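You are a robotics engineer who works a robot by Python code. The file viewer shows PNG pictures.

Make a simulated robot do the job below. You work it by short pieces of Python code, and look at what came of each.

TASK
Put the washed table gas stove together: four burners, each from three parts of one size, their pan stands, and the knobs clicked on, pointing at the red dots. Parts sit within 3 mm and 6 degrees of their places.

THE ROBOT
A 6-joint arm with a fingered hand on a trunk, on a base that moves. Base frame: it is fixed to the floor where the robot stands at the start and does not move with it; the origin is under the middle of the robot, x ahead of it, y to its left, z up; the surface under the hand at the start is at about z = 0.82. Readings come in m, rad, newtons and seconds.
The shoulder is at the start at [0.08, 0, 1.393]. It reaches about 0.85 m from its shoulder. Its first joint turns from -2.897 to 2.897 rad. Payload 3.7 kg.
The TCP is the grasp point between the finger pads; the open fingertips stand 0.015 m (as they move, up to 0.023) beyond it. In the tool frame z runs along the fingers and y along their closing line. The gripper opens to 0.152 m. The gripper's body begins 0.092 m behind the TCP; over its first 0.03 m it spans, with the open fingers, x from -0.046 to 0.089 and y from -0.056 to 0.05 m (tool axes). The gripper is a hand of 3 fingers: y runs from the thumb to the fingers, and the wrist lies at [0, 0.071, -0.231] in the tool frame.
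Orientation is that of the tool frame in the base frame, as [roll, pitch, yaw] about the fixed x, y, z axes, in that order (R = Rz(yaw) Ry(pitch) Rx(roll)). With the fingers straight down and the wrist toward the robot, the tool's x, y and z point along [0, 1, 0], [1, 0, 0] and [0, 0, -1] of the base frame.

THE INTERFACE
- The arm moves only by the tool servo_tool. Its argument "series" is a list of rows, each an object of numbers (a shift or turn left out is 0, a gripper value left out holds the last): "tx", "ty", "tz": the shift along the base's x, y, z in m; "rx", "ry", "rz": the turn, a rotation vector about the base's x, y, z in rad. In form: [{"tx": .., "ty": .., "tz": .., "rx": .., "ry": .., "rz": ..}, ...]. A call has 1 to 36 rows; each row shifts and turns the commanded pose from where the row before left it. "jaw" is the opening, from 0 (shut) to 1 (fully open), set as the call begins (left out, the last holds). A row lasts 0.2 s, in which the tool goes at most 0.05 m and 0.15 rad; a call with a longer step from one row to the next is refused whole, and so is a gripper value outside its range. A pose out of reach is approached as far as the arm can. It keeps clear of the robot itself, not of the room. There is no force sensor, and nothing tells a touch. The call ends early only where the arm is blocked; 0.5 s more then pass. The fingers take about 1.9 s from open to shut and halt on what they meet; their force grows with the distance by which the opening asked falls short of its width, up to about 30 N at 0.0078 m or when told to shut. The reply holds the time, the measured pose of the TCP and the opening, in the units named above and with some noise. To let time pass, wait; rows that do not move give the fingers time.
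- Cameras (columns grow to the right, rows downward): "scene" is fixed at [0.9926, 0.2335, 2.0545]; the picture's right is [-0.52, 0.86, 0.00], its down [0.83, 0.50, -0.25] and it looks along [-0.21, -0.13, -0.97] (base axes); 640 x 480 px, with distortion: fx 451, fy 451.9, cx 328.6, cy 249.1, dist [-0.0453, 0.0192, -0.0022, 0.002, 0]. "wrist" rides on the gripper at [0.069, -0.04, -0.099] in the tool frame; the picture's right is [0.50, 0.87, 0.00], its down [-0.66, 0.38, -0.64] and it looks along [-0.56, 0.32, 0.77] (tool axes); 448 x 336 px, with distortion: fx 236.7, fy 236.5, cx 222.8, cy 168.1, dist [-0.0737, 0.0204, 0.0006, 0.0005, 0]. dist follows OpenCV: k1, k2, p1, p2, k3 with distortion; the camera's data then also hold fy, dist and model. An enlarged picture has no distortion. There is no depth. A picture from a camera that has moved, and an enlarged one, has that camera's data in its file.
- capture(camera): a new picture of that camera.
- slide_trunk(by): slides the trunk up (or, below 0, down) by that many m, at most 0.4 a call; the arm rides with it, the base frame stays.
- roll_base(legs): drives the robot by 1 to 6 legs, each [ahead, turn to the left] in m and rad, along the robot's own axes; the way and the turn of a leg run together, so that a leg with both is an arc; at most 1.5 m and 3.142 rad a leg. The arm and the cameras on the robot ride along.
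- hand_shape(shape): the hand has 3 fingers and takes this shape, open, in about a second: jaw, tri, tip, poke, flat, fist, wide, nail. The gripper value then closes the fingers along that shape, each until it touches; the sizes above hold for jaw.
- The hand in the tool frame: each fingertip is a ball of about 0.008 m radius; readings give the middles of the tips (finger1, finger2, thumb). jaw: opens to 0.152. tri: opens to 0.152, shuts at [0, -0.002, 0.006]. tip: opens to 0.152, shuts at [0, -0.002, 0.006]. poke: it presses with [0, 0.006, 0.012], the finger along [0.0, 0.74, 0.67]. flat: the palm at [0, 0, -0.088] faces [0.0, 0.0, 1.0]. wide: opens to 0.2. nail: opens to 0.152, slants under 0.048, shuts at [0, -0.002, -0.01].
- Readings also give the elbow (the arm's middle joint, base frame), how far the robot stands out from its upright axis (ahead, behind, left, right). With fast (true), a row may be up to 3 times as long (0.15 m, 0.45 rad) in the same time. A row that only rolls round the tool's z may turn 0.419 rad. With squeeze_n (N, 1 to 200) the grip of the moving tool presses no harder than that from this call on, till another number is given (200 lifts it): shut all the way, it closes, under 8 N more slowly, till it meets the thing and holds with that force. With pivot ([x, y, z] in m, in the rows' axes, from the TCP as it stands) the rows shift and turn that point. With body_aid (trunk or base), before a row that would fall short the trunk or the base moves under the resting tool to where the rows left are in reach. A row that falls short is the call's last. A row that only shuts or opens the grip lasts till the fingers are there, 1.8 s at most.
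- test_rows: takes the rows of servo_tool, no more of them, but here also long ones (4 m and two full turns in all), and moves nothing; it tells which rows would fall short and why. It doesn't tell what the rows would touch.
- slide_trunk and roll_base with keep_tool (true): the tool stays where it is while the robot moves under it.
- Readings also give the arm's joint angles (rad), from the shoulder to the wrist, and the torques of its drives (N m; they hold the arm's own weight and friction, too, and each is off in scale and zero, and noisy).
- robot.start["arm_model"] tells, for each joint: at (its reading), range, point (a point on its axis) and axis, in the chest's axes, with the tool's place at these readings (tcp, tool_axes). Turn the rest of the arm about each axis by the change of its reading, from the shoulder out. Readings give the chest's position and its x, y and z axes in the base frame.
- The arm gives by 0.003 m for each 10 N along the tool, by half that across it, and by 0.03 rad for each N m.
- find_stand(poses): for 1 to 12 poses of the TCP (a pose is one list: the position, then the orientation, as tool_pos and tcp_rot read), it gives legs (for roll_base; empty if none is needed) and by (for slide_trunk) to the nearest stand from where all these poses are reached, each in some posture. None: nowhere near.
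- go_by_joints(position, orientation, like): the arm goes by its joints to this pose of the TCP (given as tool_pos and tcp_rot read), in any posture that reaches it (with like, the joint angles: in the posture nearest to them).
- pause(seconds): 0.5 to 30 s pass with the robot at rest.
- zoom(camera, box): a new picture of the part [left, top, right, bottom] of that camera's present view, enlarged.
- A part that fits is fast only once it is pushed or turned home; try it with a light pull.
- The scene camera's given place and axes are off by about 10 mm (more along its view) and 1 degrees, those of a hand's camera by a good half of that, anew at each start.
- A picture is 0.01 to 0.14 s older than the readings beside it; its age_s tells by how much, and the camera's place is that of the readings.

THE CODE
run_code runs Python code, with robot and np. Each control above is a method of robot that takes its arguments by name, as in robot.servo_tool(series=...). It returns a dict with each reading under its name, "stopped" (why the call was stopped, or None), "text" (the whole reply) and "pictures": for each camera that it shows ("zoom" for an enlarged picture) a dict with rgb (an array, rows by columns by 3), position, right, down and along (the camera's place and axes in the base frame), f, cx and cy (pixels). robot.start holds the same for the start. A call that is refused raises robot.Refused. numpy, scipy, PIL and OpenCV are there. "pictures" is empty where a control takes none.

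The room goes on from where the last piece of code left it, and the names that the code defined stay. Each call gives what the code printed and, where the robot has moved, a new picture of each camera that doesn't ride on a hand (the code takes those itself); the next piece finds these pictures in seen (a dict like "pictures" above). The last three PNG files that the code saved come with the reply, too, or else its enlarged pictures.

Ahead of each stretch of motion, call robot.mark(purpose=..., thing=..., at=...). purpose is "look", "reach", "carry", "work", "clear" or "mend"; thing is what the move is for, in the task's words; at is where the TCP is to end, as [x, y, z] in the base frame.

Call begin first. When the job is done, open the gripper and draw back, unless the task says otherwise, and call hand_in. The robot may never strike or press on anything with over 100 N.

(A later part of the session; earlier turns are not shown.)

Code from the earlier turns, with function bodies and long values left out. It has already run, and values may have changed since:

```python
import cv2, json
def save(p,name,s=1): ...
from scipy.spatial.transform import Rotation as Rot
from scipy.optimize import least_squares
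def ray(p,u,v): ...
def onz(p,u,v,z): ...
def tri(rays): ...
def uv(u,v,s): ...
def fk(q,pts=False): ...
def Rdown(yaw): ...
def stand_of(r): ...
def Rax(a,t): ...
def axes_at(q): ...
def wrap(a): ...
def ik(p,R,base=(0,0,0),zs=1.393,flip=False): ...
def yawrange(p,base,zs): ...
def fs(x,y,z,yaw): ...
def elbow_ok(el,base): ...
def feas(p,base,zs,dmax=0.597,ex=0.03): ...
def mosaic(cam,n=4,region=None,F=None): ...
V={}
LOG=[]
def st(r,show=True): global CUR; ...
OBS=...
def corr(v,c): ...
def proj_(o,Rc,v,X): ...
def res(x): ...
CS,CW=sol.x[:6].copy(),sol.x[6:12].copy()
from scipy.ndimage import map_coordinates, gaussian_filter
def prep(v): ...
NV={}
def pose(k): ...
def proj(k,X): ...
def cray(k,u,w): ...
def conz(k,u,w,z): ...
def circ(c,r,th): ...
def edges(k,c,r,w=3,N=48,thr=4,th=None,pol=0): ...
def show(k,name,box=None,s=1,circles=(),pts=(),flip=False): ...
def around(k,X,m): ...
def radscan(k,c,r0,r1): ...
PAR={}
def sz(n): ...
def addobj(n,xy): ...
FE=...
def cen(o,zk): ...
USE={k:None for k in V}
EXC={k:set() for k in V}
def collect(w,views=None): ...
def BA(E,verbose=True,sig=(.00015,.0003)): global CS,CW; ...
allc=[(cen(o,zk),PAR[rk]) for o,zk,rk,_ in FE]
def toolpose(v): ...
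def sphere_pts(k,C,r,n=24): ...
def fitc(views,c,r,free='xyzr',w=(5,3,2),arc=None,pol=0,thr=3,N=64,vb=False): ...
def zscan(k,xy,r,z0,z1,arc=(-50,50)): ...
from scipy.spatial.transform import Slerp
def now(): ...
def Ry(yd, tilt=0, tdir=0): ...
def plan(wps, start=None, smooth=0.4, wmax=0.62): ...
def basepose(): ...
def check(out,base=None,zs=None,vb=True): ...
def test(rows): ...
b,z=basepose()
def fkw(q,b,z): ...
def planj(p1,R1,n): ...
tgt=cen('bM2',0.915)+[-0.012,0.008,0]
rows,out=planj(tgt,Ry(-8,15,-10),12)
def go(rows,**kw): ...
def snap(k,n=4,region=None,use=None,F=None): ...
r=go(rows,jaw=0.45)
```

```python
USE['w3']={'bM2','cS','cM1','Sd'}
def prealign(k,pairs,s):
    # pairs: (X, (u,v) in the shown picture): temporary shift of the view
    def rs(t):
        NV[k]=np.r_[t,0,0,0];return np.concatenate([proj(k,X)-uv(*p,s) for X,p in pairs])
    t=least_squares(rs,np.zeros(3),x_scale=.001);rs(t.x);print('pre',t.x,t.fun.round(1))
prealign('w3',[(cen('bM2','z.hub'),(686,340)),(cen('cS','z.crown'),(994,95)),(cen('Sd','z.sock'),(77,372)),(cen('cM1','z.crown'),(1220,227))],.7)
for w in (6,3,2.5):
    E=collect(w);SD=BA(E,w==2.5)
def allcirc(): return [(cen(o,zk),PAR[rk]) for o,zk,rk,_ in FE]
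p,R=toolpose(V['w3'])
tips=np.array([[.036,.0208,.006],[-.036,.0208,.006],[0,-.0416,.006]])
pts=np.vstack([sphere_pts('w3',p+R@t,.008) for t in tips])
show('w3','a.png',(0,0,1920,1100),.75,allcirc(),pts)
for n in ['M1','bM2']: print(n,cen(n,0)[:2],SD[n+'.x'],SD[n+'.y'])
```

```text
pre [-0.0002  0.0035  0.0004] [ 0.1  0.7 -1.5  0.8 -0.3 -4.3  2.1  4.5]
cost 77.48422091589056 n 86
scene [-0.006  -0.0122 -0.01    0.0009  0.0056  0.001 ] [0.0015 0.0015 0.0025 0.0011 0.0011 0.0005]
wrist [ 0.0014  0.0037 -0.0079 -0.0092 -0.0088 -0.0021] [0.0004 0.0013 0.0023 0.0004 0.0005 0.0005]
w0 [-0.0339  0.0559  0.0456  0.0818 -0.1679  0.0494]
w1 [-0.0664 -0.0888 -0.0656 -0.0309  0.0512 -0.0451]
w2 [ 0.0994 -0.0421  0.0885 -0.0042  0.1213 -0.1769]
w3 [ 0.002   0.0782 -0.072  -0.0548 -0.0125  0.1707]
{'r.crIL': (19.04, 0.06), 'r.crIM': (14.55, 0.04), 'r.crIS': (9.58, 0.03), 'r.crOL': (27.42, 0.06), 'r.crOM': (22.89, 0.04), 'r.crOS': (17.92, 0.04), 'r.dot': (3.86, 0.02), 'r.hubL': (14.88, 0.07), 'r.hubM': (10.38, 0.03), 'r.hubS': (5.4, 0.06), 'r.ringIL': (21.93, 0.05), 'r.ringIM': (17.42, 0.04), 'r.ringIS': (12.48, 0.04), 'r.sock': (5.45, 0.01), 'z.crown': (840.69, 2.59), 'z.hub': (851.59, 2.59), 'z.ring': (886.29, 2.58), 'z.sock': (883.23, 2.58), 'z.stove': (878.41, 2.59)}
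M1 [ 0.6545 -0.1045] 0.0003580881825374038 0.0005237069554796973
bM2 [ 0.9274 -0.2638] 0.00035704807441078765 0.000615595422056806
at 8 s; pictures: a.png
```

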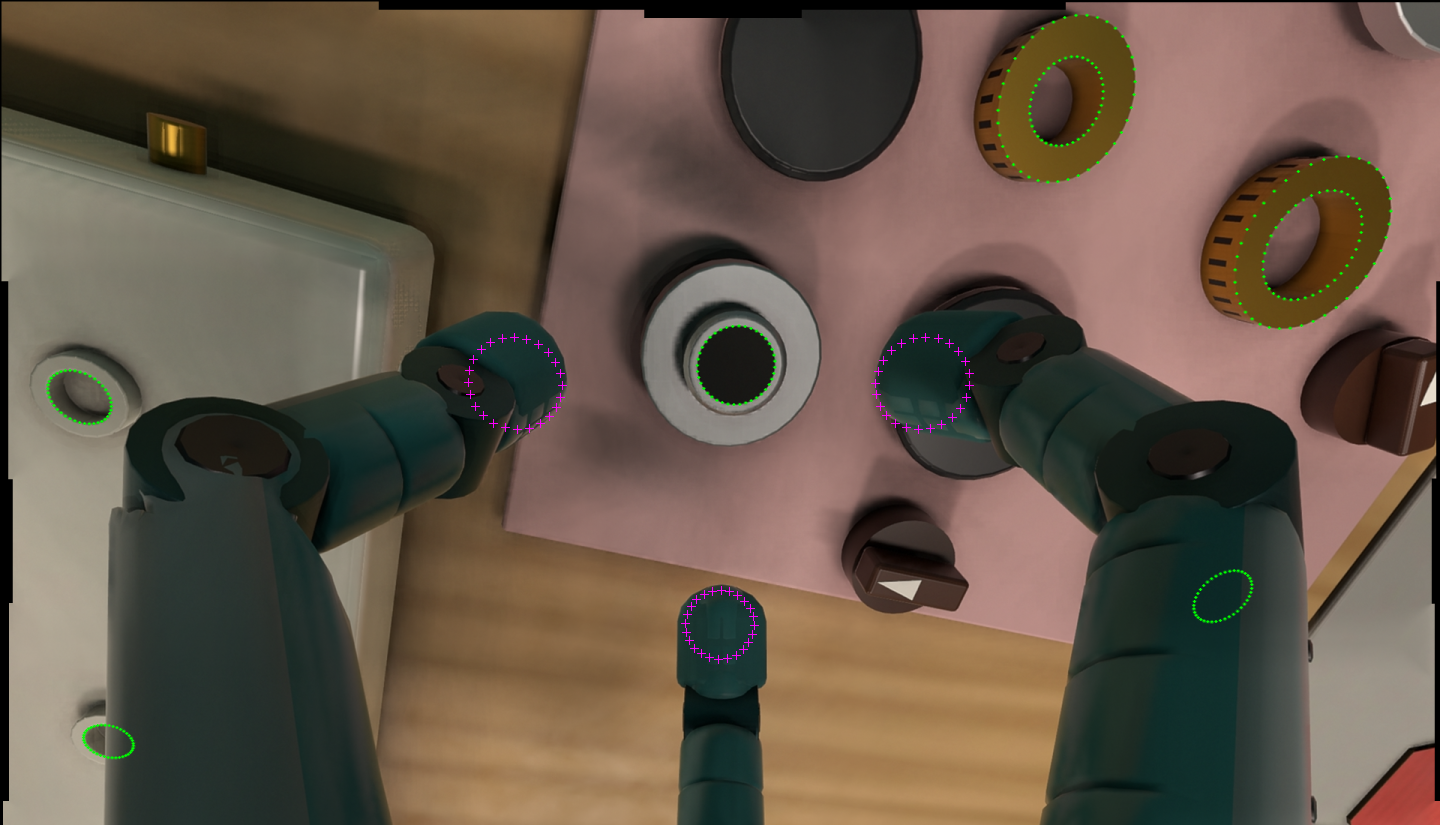

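```python
def fingerpt(k,u,v,az,off):
    p,R=toolpose(V[k]);o,d=cray(k,u,v);o=R.T@(o-p);d=R.T@d
    e=np.array([np.cos(az),np.sin(az),0]);n=np.array([-e[1],e[0],0]);n*=np.sign(o@n)
    t=(off-o@n)/(d@n);X=o+t*d;return round(X@e,4),round(X[2],4)
for off in(.010,.012):
  print('gap .067',[fingerpt('w3',*uv(*q,.75),np.radians(30),off) for q in[(1021,347),(1189,453),(1296,450),(1082,335)]])
  print('gap .152',[fingerpt('w1',*(np.array(uv(*q,.75))+[0,150]),np.radians(30),off) for q in[(1221,162),(1271,336)]])
ZS=PAR['z.stove'];print([conz('s0',*uv(*q,.6),ZS) for q in[(703,38),(1074,208),(876,617),(482,418)]])
print([conz('w3',*uv(*q,.75),ZS) for q in[(362,260),(355,500)]])
ZC=PAR['z.crown']-0.0139;print('cloth',ZC)
for n,q in dict(n1=(377,299),n2=(202,327),n3=(116,442),n4=(132,523)).items(): addobj(n,conz('s0',*uv(*q,.6),ZC+.01));print(n,cen(n,0))
for b in ('M1','M2','L','S'): addobj('k'+b,conz('s0',*uv(*OBS['s0']['k'+b],.6),ZC+.012));print(b,cen('k'+b,0))
```

```text
gap .067 [(0.0559, -0.0129), (0.063, -0.0454), (0.0702, -0.0504), (0.0629, -0.0166)]
gap .152 [(0.0797, -0.017), (0.0689, -0.0487)]
gap .067 [(0.0554, -0.016), (0.0623, -0.0475), (0.0693, -0.0523), (0.0622, -0.0197)]
gap .152 [(0.0785, -0.02), (0.068, -0.0507)]
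[array([ 0.5074, -0.2111,  0.8784]), array([0.4765, 0.1805, 0.8784]), array([0.8972, 0.2131, 0.8784]), array([ 0.9272, -0.1796,  0.8784])]
[array([ 0.9265, -0.1787,  0.8784]), array([ 0.8737, -0.1852,  0.8784])]
cloth 0.8267862346368591
n1 [ 0.8811 -0.3451  0.    ]
n2 [ 0.9885 -0.4702  0.    ]
n3 [ 1.1174 -0.4702  0.    ]
n4 [ 1.1691 -0.4106  0.    ]
M1 [ 0.9995 -0.2601  0.    ]
M2 [ 1.1542 -0.2284  0.    ]
L [ 0.9438 -0.3416  0.    ]
S [ 1.0542 -0.4804  0.    ]
at 8 s; pictures: none, as the robot has not moved
```

```python
c=cen('bM2',0)
rows,out=plan([(c+[0,0,0.878],Ry(-10),0.10),(c+[0,0,0.848],None,0.06)]);check(out)
r=go(rows)
snap('w4',use={'bM2'});show('w4','a.png',s=.7,circles=allcirc())
```

```text
rows 7 unreach [] min margin 0.35 dmax 0.556 elbow zmin 1.075 elbow ahead min 0.198 max dq 0.19 q end [-0.406   0.5068  0.      1.0722  0.6977 -1.5489  1.61  ]
t 9.9 tcp [ 0.9283 -0.2642  0.8476] rpy [179.66   0.32  -9.97] read [0.9268, -0.264, 0.8474] gap 0.0674 chest z 1.3928 q [-0.405, 0.508, 0.0, 1.07, 0.691, -1.55, 1.609] stopped None
at 10 s; pictures: scene, a.png
```

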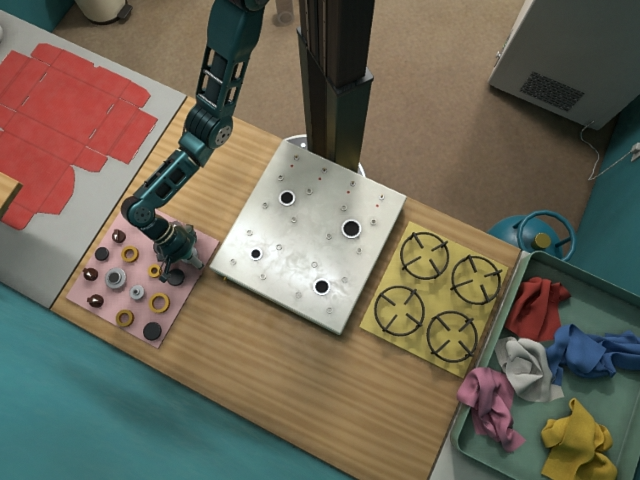

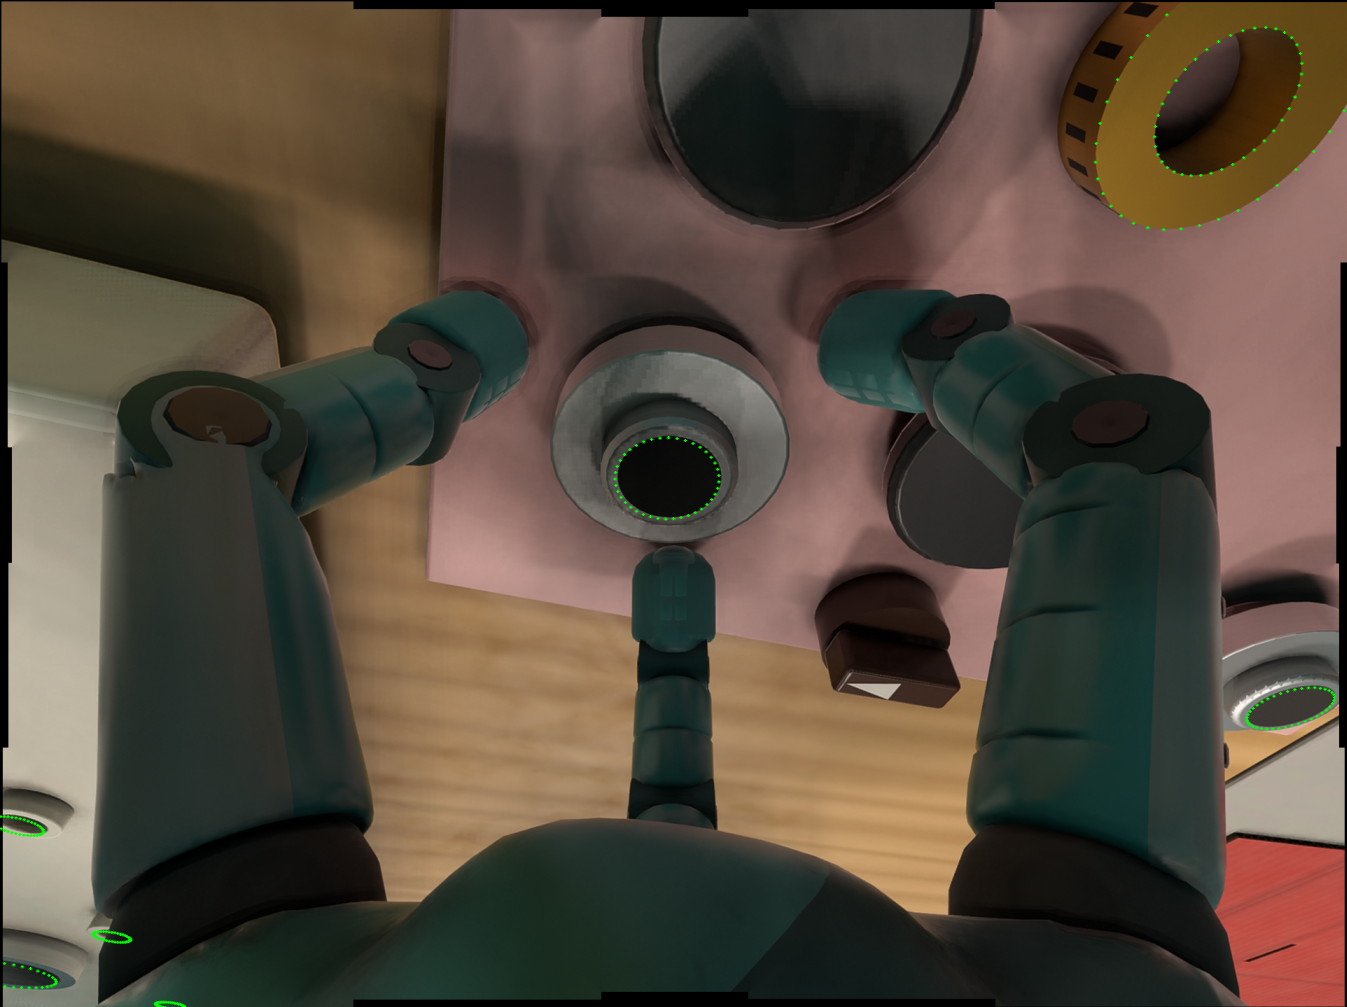

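```python
USE['w4']={'bM2','cS','bM1'}
for w in (3,2.5):
    E=collect(w);SD=BA(E,w==2.5)
for n in ['M1','bM2']: print(n,cen(n,0)[:2],SD[n+'.x'],SD[n+'.y'])
f=fitc(['w3','w4'],cen('bM2',PAR['z.hub']-.007),.0245,'zr',w=(6,3,2),vb=True);print('flange',f,zscan('w4',f,f[3],0.82,0.85))
print('hub',zscan('w4',f,.0138,0.84,0.856))
print('crown',zscan('w4',cen('cS',0),PAR['r.crOS'],0.82,0.845))
print(toolpose(V['w4'])[0])
```

```text
cost 86.26311617008052 n 90
scene [-0.0052 -0.0117 -0.0097  0.0013  0.0049  0.001 ] [0.0013 0.0013 0.001  0.001  0.001  0.0004]
wrist [ 0.0013  0.0037 -0.0077 -0.009  -0.009  -0.0021] [0.0002 0.0005 0.0007 0.0004 0.0004 0.0004]
w0 [-0.0356 -0.003   0.0327  0.133  -0.1542  0.0521]
w1 [-0.0761 -0.1274 -0.0247 -0.0387  0.0391 -0.1194]
w2 [ 0.1143 -0.0731  0.1911  0.0662  0.2112 -0.2805]
w3 [ 0.1453  0.0785  0.0793 -0.1656 -0.0424  0.1733]
w4 [-0.1469  0.1282 -0.2819 -0.003  -0.0617  0.1726]
{'r.crIL': (19.05, 0.06), 'r.crIM': (14.57, 0.04), 'r.crIS': (9.59, 0.02), 'r.crOL': (27.44, 0.06), 'r.crOM': (22.92, 0.04), 'r.crOS': (17.93, 0.03), 'r.dot': (3.86, 0.02), 'r.hubL': (14.9, 0.07), 'r.hubM': (10.4, 0.02), 'r.hubS': (5.41, 0.06), 'r.ringIL': (21.93, 0.05), 'r.ringIM': (17.42, 0.04), 'r.ringIS': (12.48, 0.04), 'r.sock': (5.45, 0.01), 'z.crown': (840.1, 0.83), 'z.hub': (850.93, 0.83), 'z.ring': (886.03, 0.83), 'z.sock': (882.94, 0.83), 'z.stove': (878.14, 0.83)}
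M1 [ 0.6544 -0.1046] 0.0001854327285331503 0.00021963075284470399
bM2 [ 0.9273 -0.2641] 0.00021685796098044484 0.0002265532137383394
n 122 mad 0.29 inl 0.93
flange [ 0.9273 -0.2641  0.8438  0.0243] [(826.4, 7), (832.7, 53), (843.8, 44)]
hub [(842.9, 8), (843.6, 8), (844.7, 9), (846.3, 5), (849.4, 23), (852.6, 16), (853.4, 16)]
crown [(821.3, 5), (822.4, 5), (826.2, 28), (827.4, 9), (829.5, 5), (840.1, 49)]
[ 0.9283 -0.2642  0.8476]
at 10 s; pictures: none, as the robot has not moved
```

```python
ZC=0.8262
c=cen('bM2',0.845)
rows,out=plan([(c,Ry(-10),0.03)],smooth=0.1)
r=go(rows)
r=go([{}],jaw=0,squeeze_n=12);print(r['fingertips'])
REG=(150,70,300,215)
snap('w5',region=REG,use=set());show('w5','a.png',s=1.5,circles=allcirc())
```

```text
t 10.4 tcp [ 0.927  -0.2646  0.845 ] rpy [179.96  -0.18  -9.95] read [0.9245, -0.2643, 0.8457] gap 0.0674 chest z 1.3928 q [-0.403, 0.497, 0.0, 1.077, 0.696, -1.545, 1.602] stopped None
t 12.1 tcp [ 0.9263 -0.2645  0.8449] rpy [179.84  -0.1   -9.96] read [0.9246, -0.2645, 0.8452] gap 0.0446 chest z 1.3932 q [-0.403, 0.497, 0.0, 1.075, 0.696, -1.543, 1.6] stopped None
[[0.0288, 0.0162, 0.0056], [-0.0272, 0.0152, 0.0051], [-0.0003, -0.028, 0.0061]]
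at 12 s; pictures: scene, a.png
```

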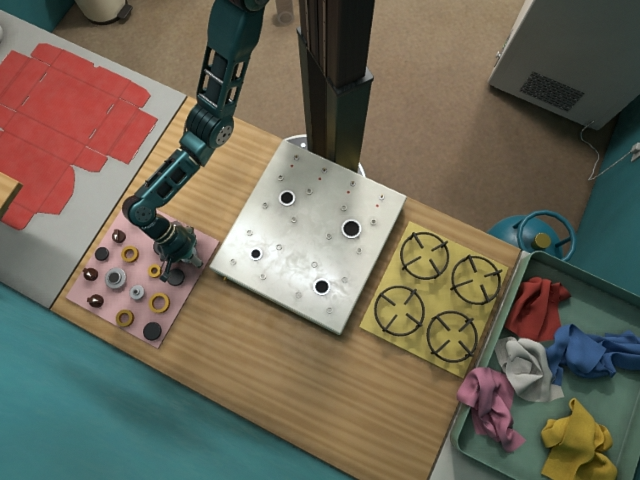

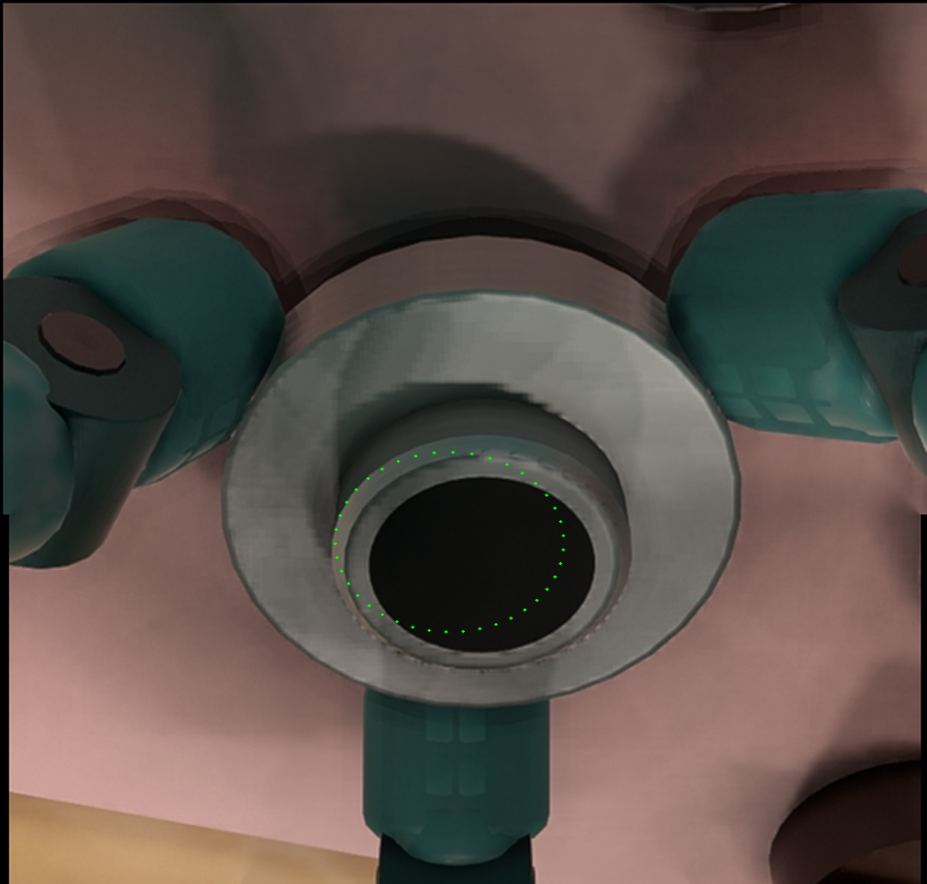

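```python
def circ3(C,Rp,dz,r,th): return C+(np.stack([r*np.cos(th),r*np.sin(th),np.full(len(th),dz)],-1))@Rp.T
def edges3(k,fn,th,w,thr=3,pol=0,usemask=True):
    v=prep(V[k]);p=proj(k,fn(th,1.0));t=proj(k,fn(th+1e-3,1.0))-p;n=np.stack([t[:,1],-t[:,0]],-1);n/=np.linalg.norm(n,axis=1)[:,None]
    n*=np.sign(((proj(k,fn(th,1.01))-p)*n).sum(1))[:,None]
    H,Wd=v['mask'].shape
    ok=(p[:,0]>w+3)&(p[:,0]<Wd-w-4)&(p[:,1]>w+3)&(p[:,1]<H-w-4)
    if usemask: ok[ok]&=~v['mask'][p[ok,1].astype(int),p[ok,0].astype(int)]
    if ok.sum()<4: return None
    p,n,th=p[ok],n[ok],th[ok]
    s=np.arange(-w-.5,w+.51,.25);Q=p[:,None]+n[:,None]*s[None,:,None]
    I=np.stack([map_coordinates(v['g'][...,i],[Q[...,1],Q[...,0]],order=1) for i in range(3)],-1)
    D=I[:,4:]-I[:,:-4];G=np.linalg.norm(D,axis=-1)/1.73;s=s[2:-2]
    if pol: G=G*(D.sum(-1)*pol>0)
    j=G.argmax(1);g=G.max(1);ok=(j>0)&(j<len(s)-1)&(g>thr)
    if ok.sum()<4: return None
    Gw=np.clip(G-0.6*g[:,None],0,None)*(abs(s[None]-s[j][:,None])<1.6);ss=(Gw*s).sum(1)/np.maximum(Gw.sum(1),1e-9)
    return th[ok],(p+n*ss[:,None])[ok],n[ok]
def fitstack(views,C,model,tilt=True,fixz=False,w=(8,4,2.5),search=0.006,vb=True,zsig=0.002,tsig=0.05,usemask=True):
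    # model: list of (dz,r,arc or None,pol); C: guess of the reference point. returns centre, rotation
    if isinstance(views,str): views=[views]
    x=np.r_[C,0,0].astype(float);z0=C[2]
    def ths(k,arc,N=64):
        if arc is None: return np.arange(N)*2*np.pi/N
        o,_=pose(k);return np.arctan2(o[1]-C[1],o[0]-C[0])+np.radians(np.linspace(*arc,max(12,int(N*(arc[1]-arc[0])/360))))
    if search:
        best=[]
        for k in views:
            v=prep(V[k])
            if 'gm' not in v:
                g=np.sqrt(sum(cv2.Sobel(v['g'][...,i],cv2.CV_32F,1,0)**2+cv2.Sobel(v['g'][...,i],cv2.CV_32F,0,1)**2 for i in range(3)));v['gm']=gaussian_filter(np.sqrt(g),1.5)
        gs=np.arange(-search,search+1e-9,0.0003);D=np.array([[a,b_,0] for a in gs for b_ in gs]);sc_=0
        for k in views:
            X=np.vstack([circ3(x[:3],np.eye(3),dz,r,ths(k,arc,40)) for dz,r,arc,pol in model]);q=proj(k,X[None]+D[:,None])
            sc_=sc_+map_coordinates(V[k]['gm'],[q[...,1],q[...,0]],order=1).mean(1)
        x[:3]+=D[sc_.argmax()]
    Rp=lambda x:Rot.from_rotvec([x[3],x[4],0]).as_matrix()
    for ww in w:
        E=[]
        for k in views:
            for dz,r,arc,pol in model:
                e=edges3(k,lambda th,s:circ3(x[:3],Rp(x),dz,r*s,th),ths(k,arc),ww,pol=pol,usemask=usemask)
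                if e is not None:E.append((k,dz,r,*e))
        def rs(y):
            e=np.concatenate([((proj(k,circ3(y[:3],Rp(y),dz,r,th))-q)*n).sum(1) for k,dz,r,th,q,n in E])
            return np.r_[np.sign(e)*np.sqrt(np.log1p((e/0.8)**2))*0.8/2,(y[2]-z0)/(1e-6 if fixz else zsig),y[3:]/(tsig if tilt else 1e-6)]
        s=least_squares(rs,x,x_scale=[.001]*3+[.02]*2);x=s.x
    if vb:
        e=np.concatenate([((proj(k,circ3(x[:3],Rp(x),dz,r,th))-q)*n).sum(1) for k,dz,r,th,q,n in E])
        print(' fit',x[:3],'tilt deg',np.degrees(x[3:]).round(2),'n',len(e),'mad %.2f inl %.2f'%(np.median(abs(e)),np.mean(abs(e)<1.2)))
    return x[:3],Rp(x)
def stackpts(C,Rp,model,n=36): return np.vstack([circ3(C,Rp,dz,r,np.linspace(0,2*np.pi,n,endpoint=False)) for dz,r,*_ in model])
DR={'L':.0045,'M':0,'S':-.005}
def Mbase(s): return [(0,.0104+DR[s],None,1),(-.0071,.0243+DR[s],None,0),(-.0182,.0245+DR[s],(-50,50),0)]
def Mcrown(s): return [(0,.01457+DR[s],None,0),(0,.02292+DR[s],None,0),(-.0139,.02292+DR[s],(-45,45),0)]
def inhand(k,C):
    p,R=toolpose(V[k]);return R.T@(C-p)
C,Rp=fitstack('w4',cen('bM2','z.hub'),Mbase('M'),usemask=False)
C,Rp=fitstack('w5',cen('bM2','z.hub'),Mbase('M'),usemask=False);H=inhand('w5',C);print('in hand',H)
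p,R=now()
seat=cen('M1',PAR['z.ring']+.0182)   # hub top when seated
Rt=Ry(-10);tp=seat-Rt@H;print('tcp seated',tp)
rows,out=plan([(p+[0,0,.05],Rt,.12),(np.r_[p[:2]+[-.03,.02],.928],None,.18),(np.r_[tp[:2]+[.02,-.012],.928],None,.2),(tp+[0,0,.017],None,.08)]);check(out);test(rows)
```

```text
fit [ 0.9272 -0.2642  0.8508] tilt deg [-0.18  0.31] n 140 mad 0.20 inl 0.94
 fit [ 0.9257 -0.2679  0.8507] tilt deg [0.12 0.6 ] n 143 mad 0.23 inl 0.94
in hand [-0.      0.0034 -0.0058]
tcp seated [ 0.655  -0.1012  0.8984]
rows 14 unreach [] min margin 0.17 dmax 0.556 elbow zmin 1.050 elbow ahead min 0.060 max dq 0.17 q end [-1.0479 -0.2162  0.      2.2825  0.5208 -1.5769  2.3928]
TEST every row is in reach
fingertips at the last pose, as now bent (base frame): [[0.679, -0.121, 0.909], [0.625, -0.11, 0.91], [0.659, -0.073, 0.909]]
at 12 s; pictures: scene
```

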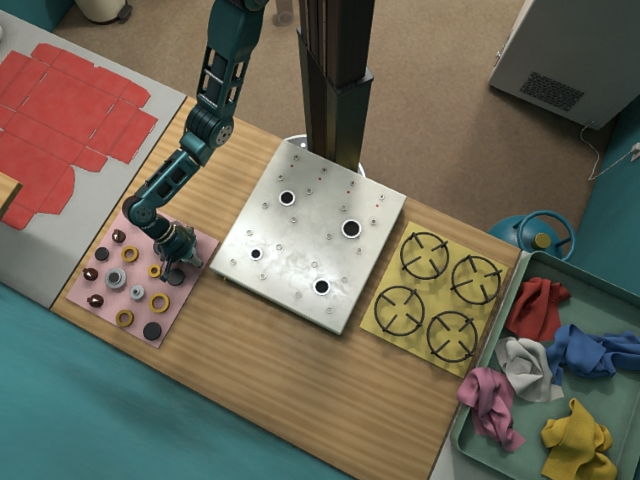

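```python
robot.mark(purpose='carry',thing='medium burner base',at=[float(a) for a in tp])
r=go(rows)
snap('w6',use={'M1a','M1b','M1c','M1d','d1','d2','d3','M1'});show('w6','a.png',s=.7,circles=allcirc())
p,R=toolpose(V['w6']);C,Rp=fitstack('w6',p+R@H,Mbase('M'),usemask=False);print('in hand',inhand('w6',C))
```

```text
t 15.3 tcp [ 0.6565 -0.1004  0.9164] rpy [-179.87   -0.12   -9.96] read [0.6556, -0.1006, 0.9153] gap 0.0446 chest z 1.3932 q [-1.051, -0.216, 0.0, 2.283, 0.52, -1.573, 2.393] stopped None
 fit [ 0.656  -0.1035  0.9223] tilt deg [0.07 0.32] n 127 mad 0.23 inl 0.87
in hand [ 0.      0.0032 -0.0059]
at 15 s; pictures: scene, a.png
```

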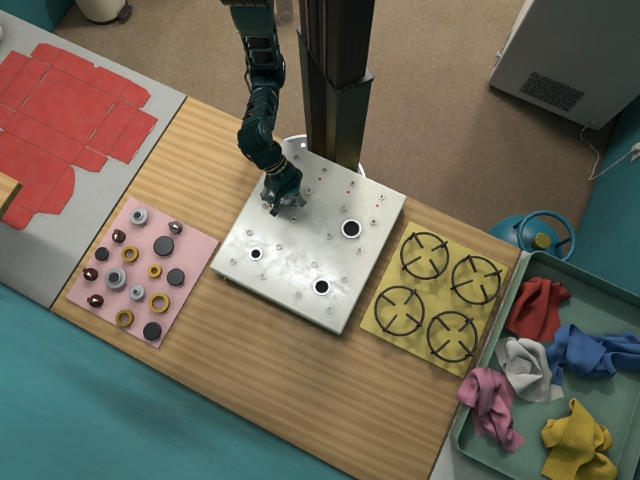

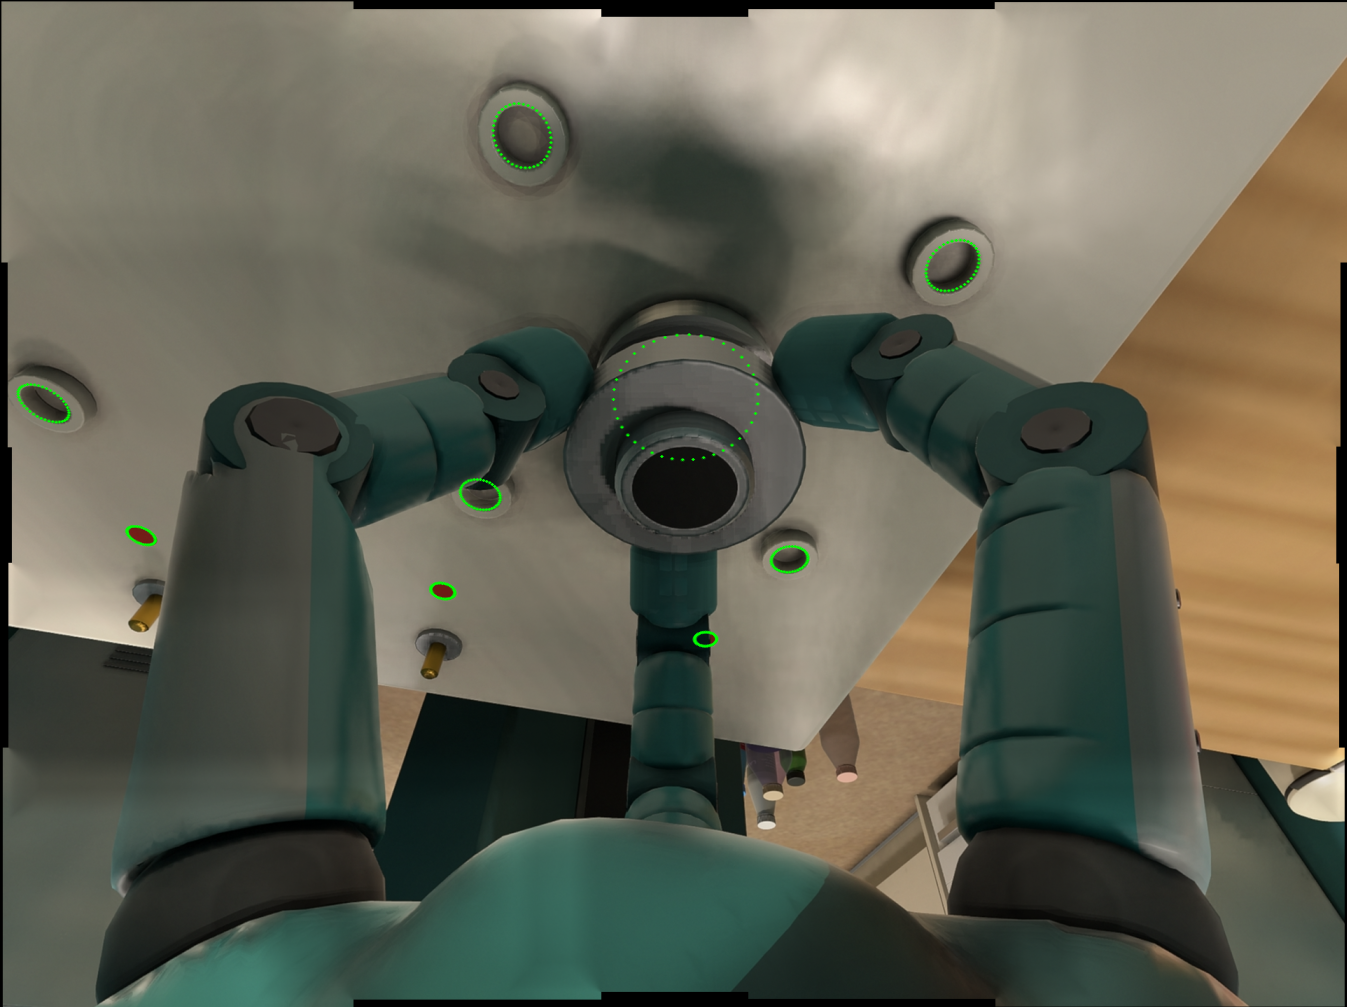

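```python
USE['w6']={'M1a','M1c','M1d','d2','d3','La'}
E=collect(2.5);SD=BA(E,False);print(CW,NV['w6']*1000,cen('M1','z.ring'),np.mean([cen('M1'+c,'z.sock') for c in 'abcd'],0))
C,Rp=fitstack('w6',p+R@H,Mbase('M'),usemask=False);H=inhand('w6',C)
seat=cen('M1',PAR['z.ring']+.0182);tp=seat-Rt@H
def err(seat,H):
    p,R=now();e=p+R@H-seat;print(' part - seat (mm)',(e*1000).round(1));return e
rows,out=plan([(tp+[0,0,.008],Rt,.04)],smooth=.2);r=go(rows);e=err(seat,H)
if np.hypot(*e[:2])<.001:
    rows,out=plan([(tp+[0,0,-.0005],Rt,.025)],smooth=.2);r=go(rows);e=err(seat,H)
snap('w7',region=REG,use=set());p,R=toolpose(V['w7']);C,Rp=fitstack('w7',p+R@H,Mbase('M'),usemask=False);print('in hand',inhand('w7',C),'seat err',C-seat)
show('w7','a.png',s=1.5,pts=stackpts(seat,np.eye(3),Mbase('M')))
```

```text
[ 0.0013  0.0038 -0.0081 -0.0091 -0.0091 -0.0025] [-0.0479 -0.09   -0.0658  0.0462 -0.1729 -0.1171] [ 0.6542 -0.1046  0.8863] [ 0.6541 -0.1046  0.8832]
 fit [ 0.6562 -0.1033  0.9226] tilt deg [0.08 0.35] n 129 mad 0.27 inl 0.88
t 16.4 tcp [ 0.6542 -0.1019  0.9052] rpy [-179.87   -0.07   -9.92] read [0.6509, -0.102, 0.9049] gap 0.0443 chest z 1.3932 q [-1.051, -0.237, 0.0, 2.258, 0.522, -1.534, 2.372] stopped None
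 part - seat (mm) [-0.4 -0.2  6.9]
t 17.5 tcp [ 0.6542 -0.1013  0.899 ] rpy [179.75   0.32  -9.93] read [0.6519, -0.1012, 0.8984] gap 0.0444 chest z 1.3932 q [-1.052, -0.236, 0.0, 2.231, 0.522, -1.518, 2.363] stopped None
 part - seat (mm) [-0.4  0.4  0.7]
 fit [ 0.6538 -0.1041  0.9052] tilt deg [-0.71  1.3 ] n 129 mad 0.43 inl 0.89
in hand [ 0.0001  0.0029 -0.0062] seat err [-0.0004  0.0005  0.0007]
at 17 s; pictures: scene, a.png
```

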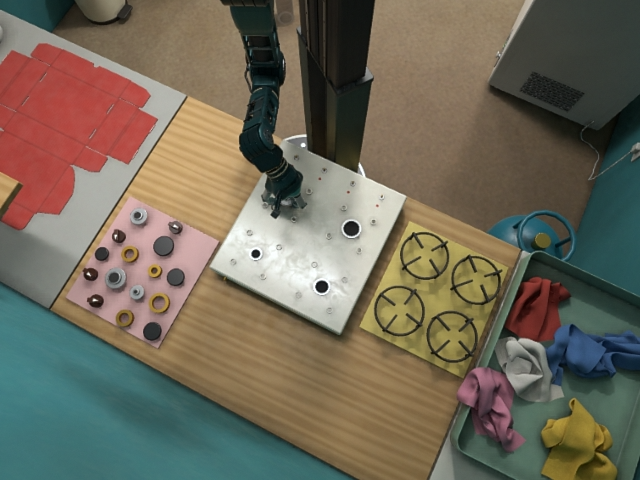

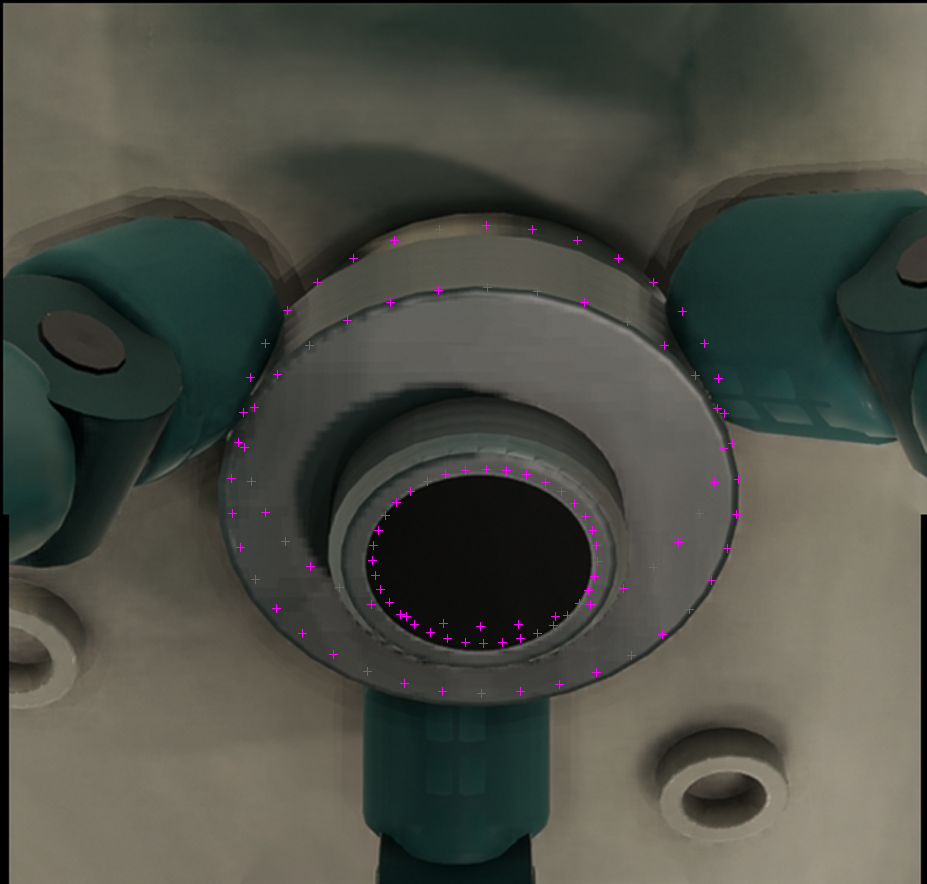

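```python
ZC=PAR['z.crown']-.0139
for b in ('M1','M2','L','S'): addobj('k'+b,conz('s0',*uv(*OBS['s0']['k'+b],.6),ZC+.012))
for n,q in dict(n1=(377,299),n2=(202,327),n3=(116,442),n4=(132,523)).items(): addobj(n,conz('s0',*uv(*q,.6),ZC+.01))
def rad(n): return .0195 if n[0]=='n' else {'b':.0246,'c':.023,'k':.025}[n[0]]+DR[sz(n)]
def hgt(n): return {'b':.025,'c':.014,'k':.013,'n':.032}[n[0]]
LEFT=['bM1','bL','bS','cM1','cM2','cL','cS','kM1','kM2','kL','kS','n1','n2','n3','n4']
def fspheres(gap):
    rt=gap/2+.008;rd=.056+(gap-.067)*(.33 if gap<.067 else .27);rm=.063+(gap-.067)*.07
    K=[(rt+.001,.005,.0105),(rd,-.014,.0125),(rm,-.046,.0135),(.047,-.10,.014)];S=[]
    for a,b_ in zip(K[:-1],K[1:]):
        for t in np.linspace(0,1,4): S.append(np.array(a)*(1-t)+np.array(b_)*t)
    return np.array(S)
def clear(p,yd,gap,obst):
    S=fspheres(gap);best=(9,None)
    for az in np.radians([yd-30,yd+90,yd+210]):
        X=np.array(p)+np.stack([S[:,0]*np.cos(az),S[:,0]*np.sin(az),-S[:,1]],-1)
        for n,c,r,zt in obst:
            d=np.hypot(np.clip(np.hypot(X[:,0]-c[0],X[:,1]-c[1])-r,0,None),np.clip(X[:,2]-zt,0,None))-S[:,2]
            if d.min()<best[0]: best=(d.min(),n)
    return best
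def obst(ex): return [(n,cen(n,0),rad(n),ZC+hgt(n)) for n in LEFT if n!=ex]
yy=list(range(-110,30,10));print('    ',*['%4d'%y for y in yy])
for n in LEFT: print('%4s'%n,*['%4d'%round(1000*clear(cen(n,ZC+.016),y,2*rad(n)+.016,obst(n))[0]) for y in yy],cen(n,0)[:2])
b,z=basepose()
for zs in (1.37,1.35,1.33,1.31): print(zs,{n:feas(cen(n,zz),b,zs,.6) for n,zz in [('cM1',.841),('kM1',.841),('M1',.905)]},feas(cen('M1',.945),b,zs))
```

```text
-110 -100  -90  -80  -70  -60  -50  -40  -30  -20  -10    0   10   20
 bM1   -5   -7   -4    3   12   21   29   32   27   19    9    1   -5   -7 [ 0.9099 -0.4547]
  bL   -7   -9   -8   -2    7   -2  -10  -12  -12   -6   -7  -10   -7   -9 [ 1.0894 -0.4015]
  bS   -8   -7   -3   -7  -10  -12  -10   -7    0   -1   -6   -8   -8   -7 [ 1.0897 -0.3258]
 cM1   -2  -12  -12  -12  -12   -7    2    5    3    5    8    7   -2  -12 [ 1.013  -0.4119]
 cM2    5    7   11   16   11    9    7   -1   -6   -7   -4    2    5    7 [ 1.1655 -0.3148]
  cL   11    9    2   -3   -7  -12  -12  -10   -3   -1    3    9   11    9 [ 1.0815 -0.2572]
  cS   -7   -7   -7   -3    3    9    8    2   -2   -5   -5   -7   -7   -7 [ 1.0151 -0.3212]
 kM1    4    0   -2   -1    0   -6   -8   -8   -6    0    8   10    4    0 [ 0.9994 -0.2603]
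 kM2   -1    5   12   15    9    5    4    7    1   -4   -6   -5   -1    5 [ 1.1542 -0.2285]
  kL    6    8    1   -4   -4   -1   -7  -12  -12  -12  -12   -4    6    8 [ 0.9438 -0.342 ]
  kS   -1   -9  -12  -12  -12   -8  -12  -12  -12   -8   -2    4   -1   -9 [ 1.0543 -0.4808]
  n1   -7  -10  -10  -10  -10   -6   -1    6   13   10    3   -3   -7  -10 [ 0.881  -0.3455]
  n2   -3   -5   -4    0    5   -1   -5   -6   -8   -8   -7   -4   -3   -5 [ 0.9886 -0.4707]
  n3  -10  -12  -12   -8   -3    2   -3   -5   -5   -6   -5   -6  -10  -12 [ 1.1176 -0.4706]
  n4   -3   -5   -2    4    6   -2   -7   -7   -7   -5    1    2   -3   -5 [ 1.1693 -0.4109]
1.37 {'cM1': (-95, -65), 'kM1': (-80, -20), 'M1': (-35, 20)} (-35, 5)
1.35 {'cM1': (-95, -50), 'kM1': (-80, -10), 'M1': (-35, 15)} (-15, 0)
1.33 {'cM1': (-95, -45), 'kM1': (-75, 0), 'M1': (-35, 5)} None
1.31 {'cM1': (-95, -35), 'kM1': (-75, 5), 'M1': None} None
at 17 s; pictures: none, as the robot has not moved
```

```python
def table(left,extra=.009):
    print('    ',*['%4d'%y for y in yy])
    for n in left: print('%4s'%n,*['%4d'%round(1000*clear(cen(n,ZC+(.019 if n[0]=='b' else .016)),y,2*rad(n)+extra,[(m,cen(m,0),rad(m),ZC+hgt(m)) for m in left if m!=n])[0]) for y in yy])
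table(LEFT)
L2=[n for n in LEFT if n not in('cM1','kM1')];table(L2)
for base in [(0.49,-0.21,0.07)]:
  for zs in (1.22,1.26,1.3,1.34,1.38,1.42):
    print(zs,{n:feas(cen(n,.843),base,zs,.6) for n in L2 if feas(cen(n,.843),base,zs,.6)})
    print('     ',{n:(feas(cen(n,.905),base,zs,.6),feas(cen(n,.945),base,zs,.6)) for n in('L','S','M2')})
```

```text
-110 -100  -90  -80  -70  -60  -50  -40  -30  -20  -10    0   10   20
 bM1   -3   -5   -2    5   13   22   31   35   28   19   10    2   -3   -5
  bL   -5   -7   -6   -1    7   -1   -9  -12  -11   -5   -5   -7   -5   -7
  bS   -4   -3    0   -4   -8   -9   -8   -3    2    2   -2   -4   -4   -3
 cM1   -2  -11  -12  -12  -12   -7    2    7    5    7   10    7   -2  -11
 cM2    7    9   13   18   13   10    8    1   -4   -5   -3    3    7    9
  cL   13   10    4   -1   -7  -11  -12   -8   -2    2    5   10   13   10
  cS   -7   -7   -5   -2    4   10    9    3    0   -2   -2   -6   -7   -7
 kM1    5    1    0    0    1   -5   -7   -7   -4    2    9   11    5    1
 kM2    1    6   13   16   11    7    7    8    2   -1   -3   -2    1    6
  kL    6    9    2   -1   -1    1   -7  -12  -12  -12  -12   -4    6    9
  kS    0   -8  -12  -12  -12   -7  -12  -12  -12   -7    0    5    0   -8
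  n1   -6   -8  -10  -10   -7   -5    0    6   12   10    4   -2   -6   -8
  n2   -1   -2   -1    2    7    1   -4   -5   -7   -7   -6   -2   -1   -2
  n3   -8  -10   -9   -7   -2    3   -1   -3   -3   -4   -3   -5   -8  -10
  n4   -1   -3   -1    5    6   -1   -6   -7   -7   -4    2    3   -1   -3
     -110 -100  -90  -80  -70  -60  -50  -40  -30  -20  -10    0   10   20
 bM1   -3   -5   -2    5   13   22   31   35   28   19   10    2   -3   -5
  bL   -5   -7   -6   -1    7   -1   -9  -12  -11   -5   -5   -7   -5   -7
  bS   -4   -3    0   -4   -8   -9   -8   -3    2    2   -2   -4   -4   -3
 cM2    7    9   13   18   13   10    8    1   -4   -5   -3    3    7    9
  cL   13   10    4   -1   -7  -11  -12   -8   -2    7   16   16   13   10
  cS    0   -4   -4   -1    4   12    9    3    0   -2   -2   -1    0   -4
 kM2    1    6   13   16   11    7    7    8    2   -1   -3   -2    1    6
  kL    6    9    2   -1   -1    1   -7  -12  -12  -12  -12   -4    6    9
  kS    0   -8  -12  -12  -12   -7  -12  -12  -12   -7    0    5    0   -8
  n1   -6   -8  -10  -10   -7   -5    0    6   12   10    4   -2   -6   -8
  n2   -1   -2   -1    2    7    1   -4   -5   -3    2    8    3   -1   -2
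  n3   -8  -10   -9   -7   -2    3   -1   -3   -3   -4   -3   -5   -8  -10
  n4   -1   -3   -1    5    6   -1   -6   -7   -7   -4    2    3   -1   -3
1.22 {'bL': (-85, -5), 'bS': (-50, -10), 'cM2': (-90, -35), 'cL': (-25, -10), 'kM2': (-80, -10), 'kS': (-95, -15), 'n3': (-105, -55), 'n4': (-95, -70)}
      {'L': (None, None), 'S': (None, None), 'M2': (None, None)}
1.26 {'bL': (-100, -15), 'bS': (-90, 10), 'cM2': (-90, -45), 'cL': (-80, 0), 'cS': (-30, -25), 'kM2': (-80, -20), 'kS': (-105, -25), 'n2': (-80, -30), 'n3': (-105, -65), 'n4': (-100, -85)}
      {'L': (None, None), 'S': (None, None), 'M2': (None, None)}
1.3 {'bM1': (-85, -40), 'bL': (-100, -25), 'bS': (-90, 0), 'cM2': (-90, -60), 'cL': (-85, 25), 'cS': (-90, -15), 'kM2': (-80, -35), 'kL': (-45, -30), 'kS': (-110, -40), 'n2': (-110, -20), 'n3': (-105, -80)}
      {'L': (None, None), 'S': (None, None), 'M2': ((-10, 25), (-20, 10))}
1.34 {'bM1': (-115, -30), 'bL': (-100, -40), 'bS': (-90, -15), 'cL': (-85, 5), 'cS': (-95, 0), 'kM2': (-80, -50), 'kL': (-100, -20), 'kS': (-110, -50), 'n1': (-100, -30), 'n2': (-110, 0)}
      {'L': ((0, 50), (5, 35)), 'S': ((-55, -5), (-50, -20)), 'M2': ((-25, 35), (-25, 25))}
1.38 {'bM1': (-115, -15), 'bL': (-100, -60), 'bS': (-95, -35), 'cL': (-85, -10), 'cS': (-95, 30), 'kL': (-100, -5), 'kS': (-110, -70), 'n1': (-105, -20), 'n2': (-110, -25)}
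      {'L': ((0, 60), (0, 50)), 'S': ((-55, 5), (-55, -5)), 'M2': ((-25, 45), (-25, 35))}
1.42 {'bM1': (-115, 35), 'bL': (-100, -95), 'bS': (-95, -55), 'cL': (-85, -35), 'cS': (-95, 5), 'kL': (-100, 15), 'kS': (-110, -105), 'n1': (-105, -5), 'n2': (-115, -45)}
      {'L': ((0, 70), (0, 60)), 'S': ((-55, 15), (-55, 5)), 'M2': ((-25, 60), (-25, 45))}
at 17 s; pictures: none, as the robot has not moved
```

```python
def jw(gap): return float((gap+.001)/.152)
p,R=now();c=cen('cM1',0)
rows,out=plan([(p+[0,0,.035],None,.1),(np.r_[p[:2]+[.05,-.04],.945],Ry(-14),.2),(np.r_[c[:2],.938],Ry(-40),.22)]);check(out);test(rows)
robot.mark(purpose='clear',thing='medium burner base',at=[float(a) for a in p+[0,0,.035]])
r=go([{}],jaw=jw(.057));print(r['fingertips'])
snap('w8',region=REG,use=set());C,Rp=fitstack('w8',seat,Mbase('M'),usemask=False);print('seat err',(C-seat)*1000)
```

```text
rows 15 unreach [] min margin 0.18 dmax 0.587 elbow zmin 1.050 elbow ahead min 0.058 max dq 0.24 q end [-0.1717  0.8474  0.      0.7616  0.6659 -1.389   1.8542]
TEST every row is in reach
fingertips at the last pose, as now bent (base frame): [[1.021, -0.441, 0.932], [0.981, -0.406, 0.932], [1.029, -0.39, 0.931]]
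t 18.6 tcp [ 0.6541 -0.1013  0.8989] rpy [179.78   0.29  -9.94] read [0.6519, -0.1012, 0.8984] gap 0.058 chest z 1.3932 q [-1.051, -0.236, 0.0, 2.231, 0.522, -1.517, 2.363] stopped None
[[0.033, 0.0189, 0.0055], [-0.0319, 0.0194, 0.0061], [-0.0005, -0.0369, 0.0063]]
 fit [ 0.6538 -0.1041  0.9038] tilt deg [-0.74  0.5 ] n 131 mad 0.43 inl 0.88
seat err [-0.4655  0.4645 -0.7358]
at 19 s; pictures: scene, 280_zoom.png, 281_zoom.png, 282_zoom.png
```

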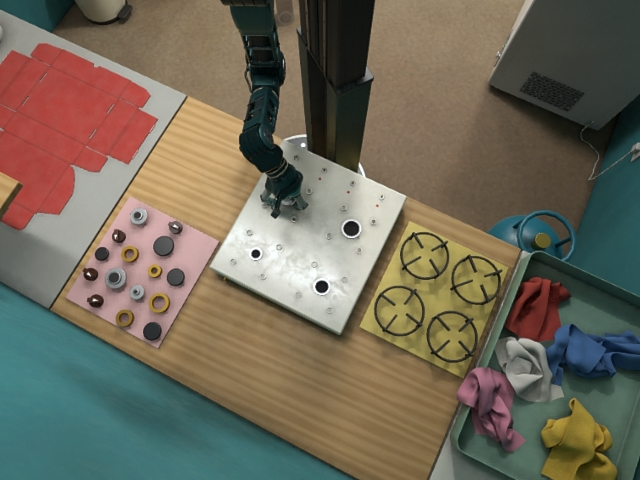

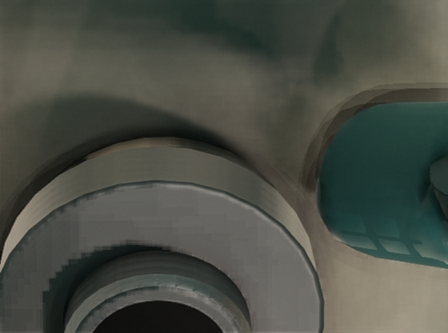

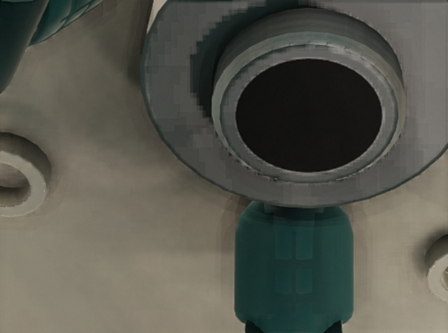

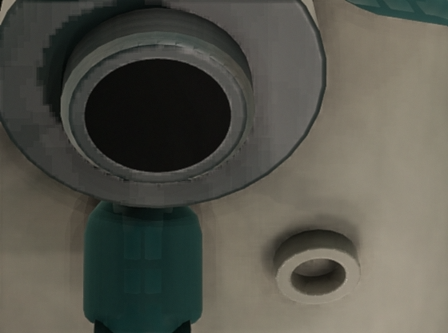

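```python
PLACED={'bM1_at':C.copy()}
FE=[f for f in FE]  # features stay valid only for the views that list them
robot.mark(purpose='reach',thing='medium burner ring',at=[float(c[0]),float(c[1]),ZC+.0165])
r=go(rows)
def trunk(by,**kw):
    r=st(robot.slide_trunk(by=float(by),**kw),False);p,R=now()
    print('t',r['t'],'trunk -> tcp',p,'rpy',np.degrees(Rot.from_matrix(R).as_euler('xyz')).round(2),'chest z',r['chest position'][2],'stopped',r['stopped']);return r
r=trunk(-.07)
snap('w9',use={'cM1'});show('w9','a.png',s=.7,circles=allcirc())
```

```text
t 22.1 tcp [ 1.0125 -0.4123  0.9385] rpy [179.96  -0.07 -40.36] read [1.0119, -0.4125, 0.9375] gap 0.0581 chest z 1.3932 q [-0.169, 0.834, 0.0, 0.787, 0.665, -1.395, 1.862] stopped None
t 23.5 trunk -> tcp [ 1.0144 -0.4125  0.8698] rpy [-179.97   -0.2   -40.27] chest z 1.3222 stopped None
at 24 s; pictures: scene, a.png
```

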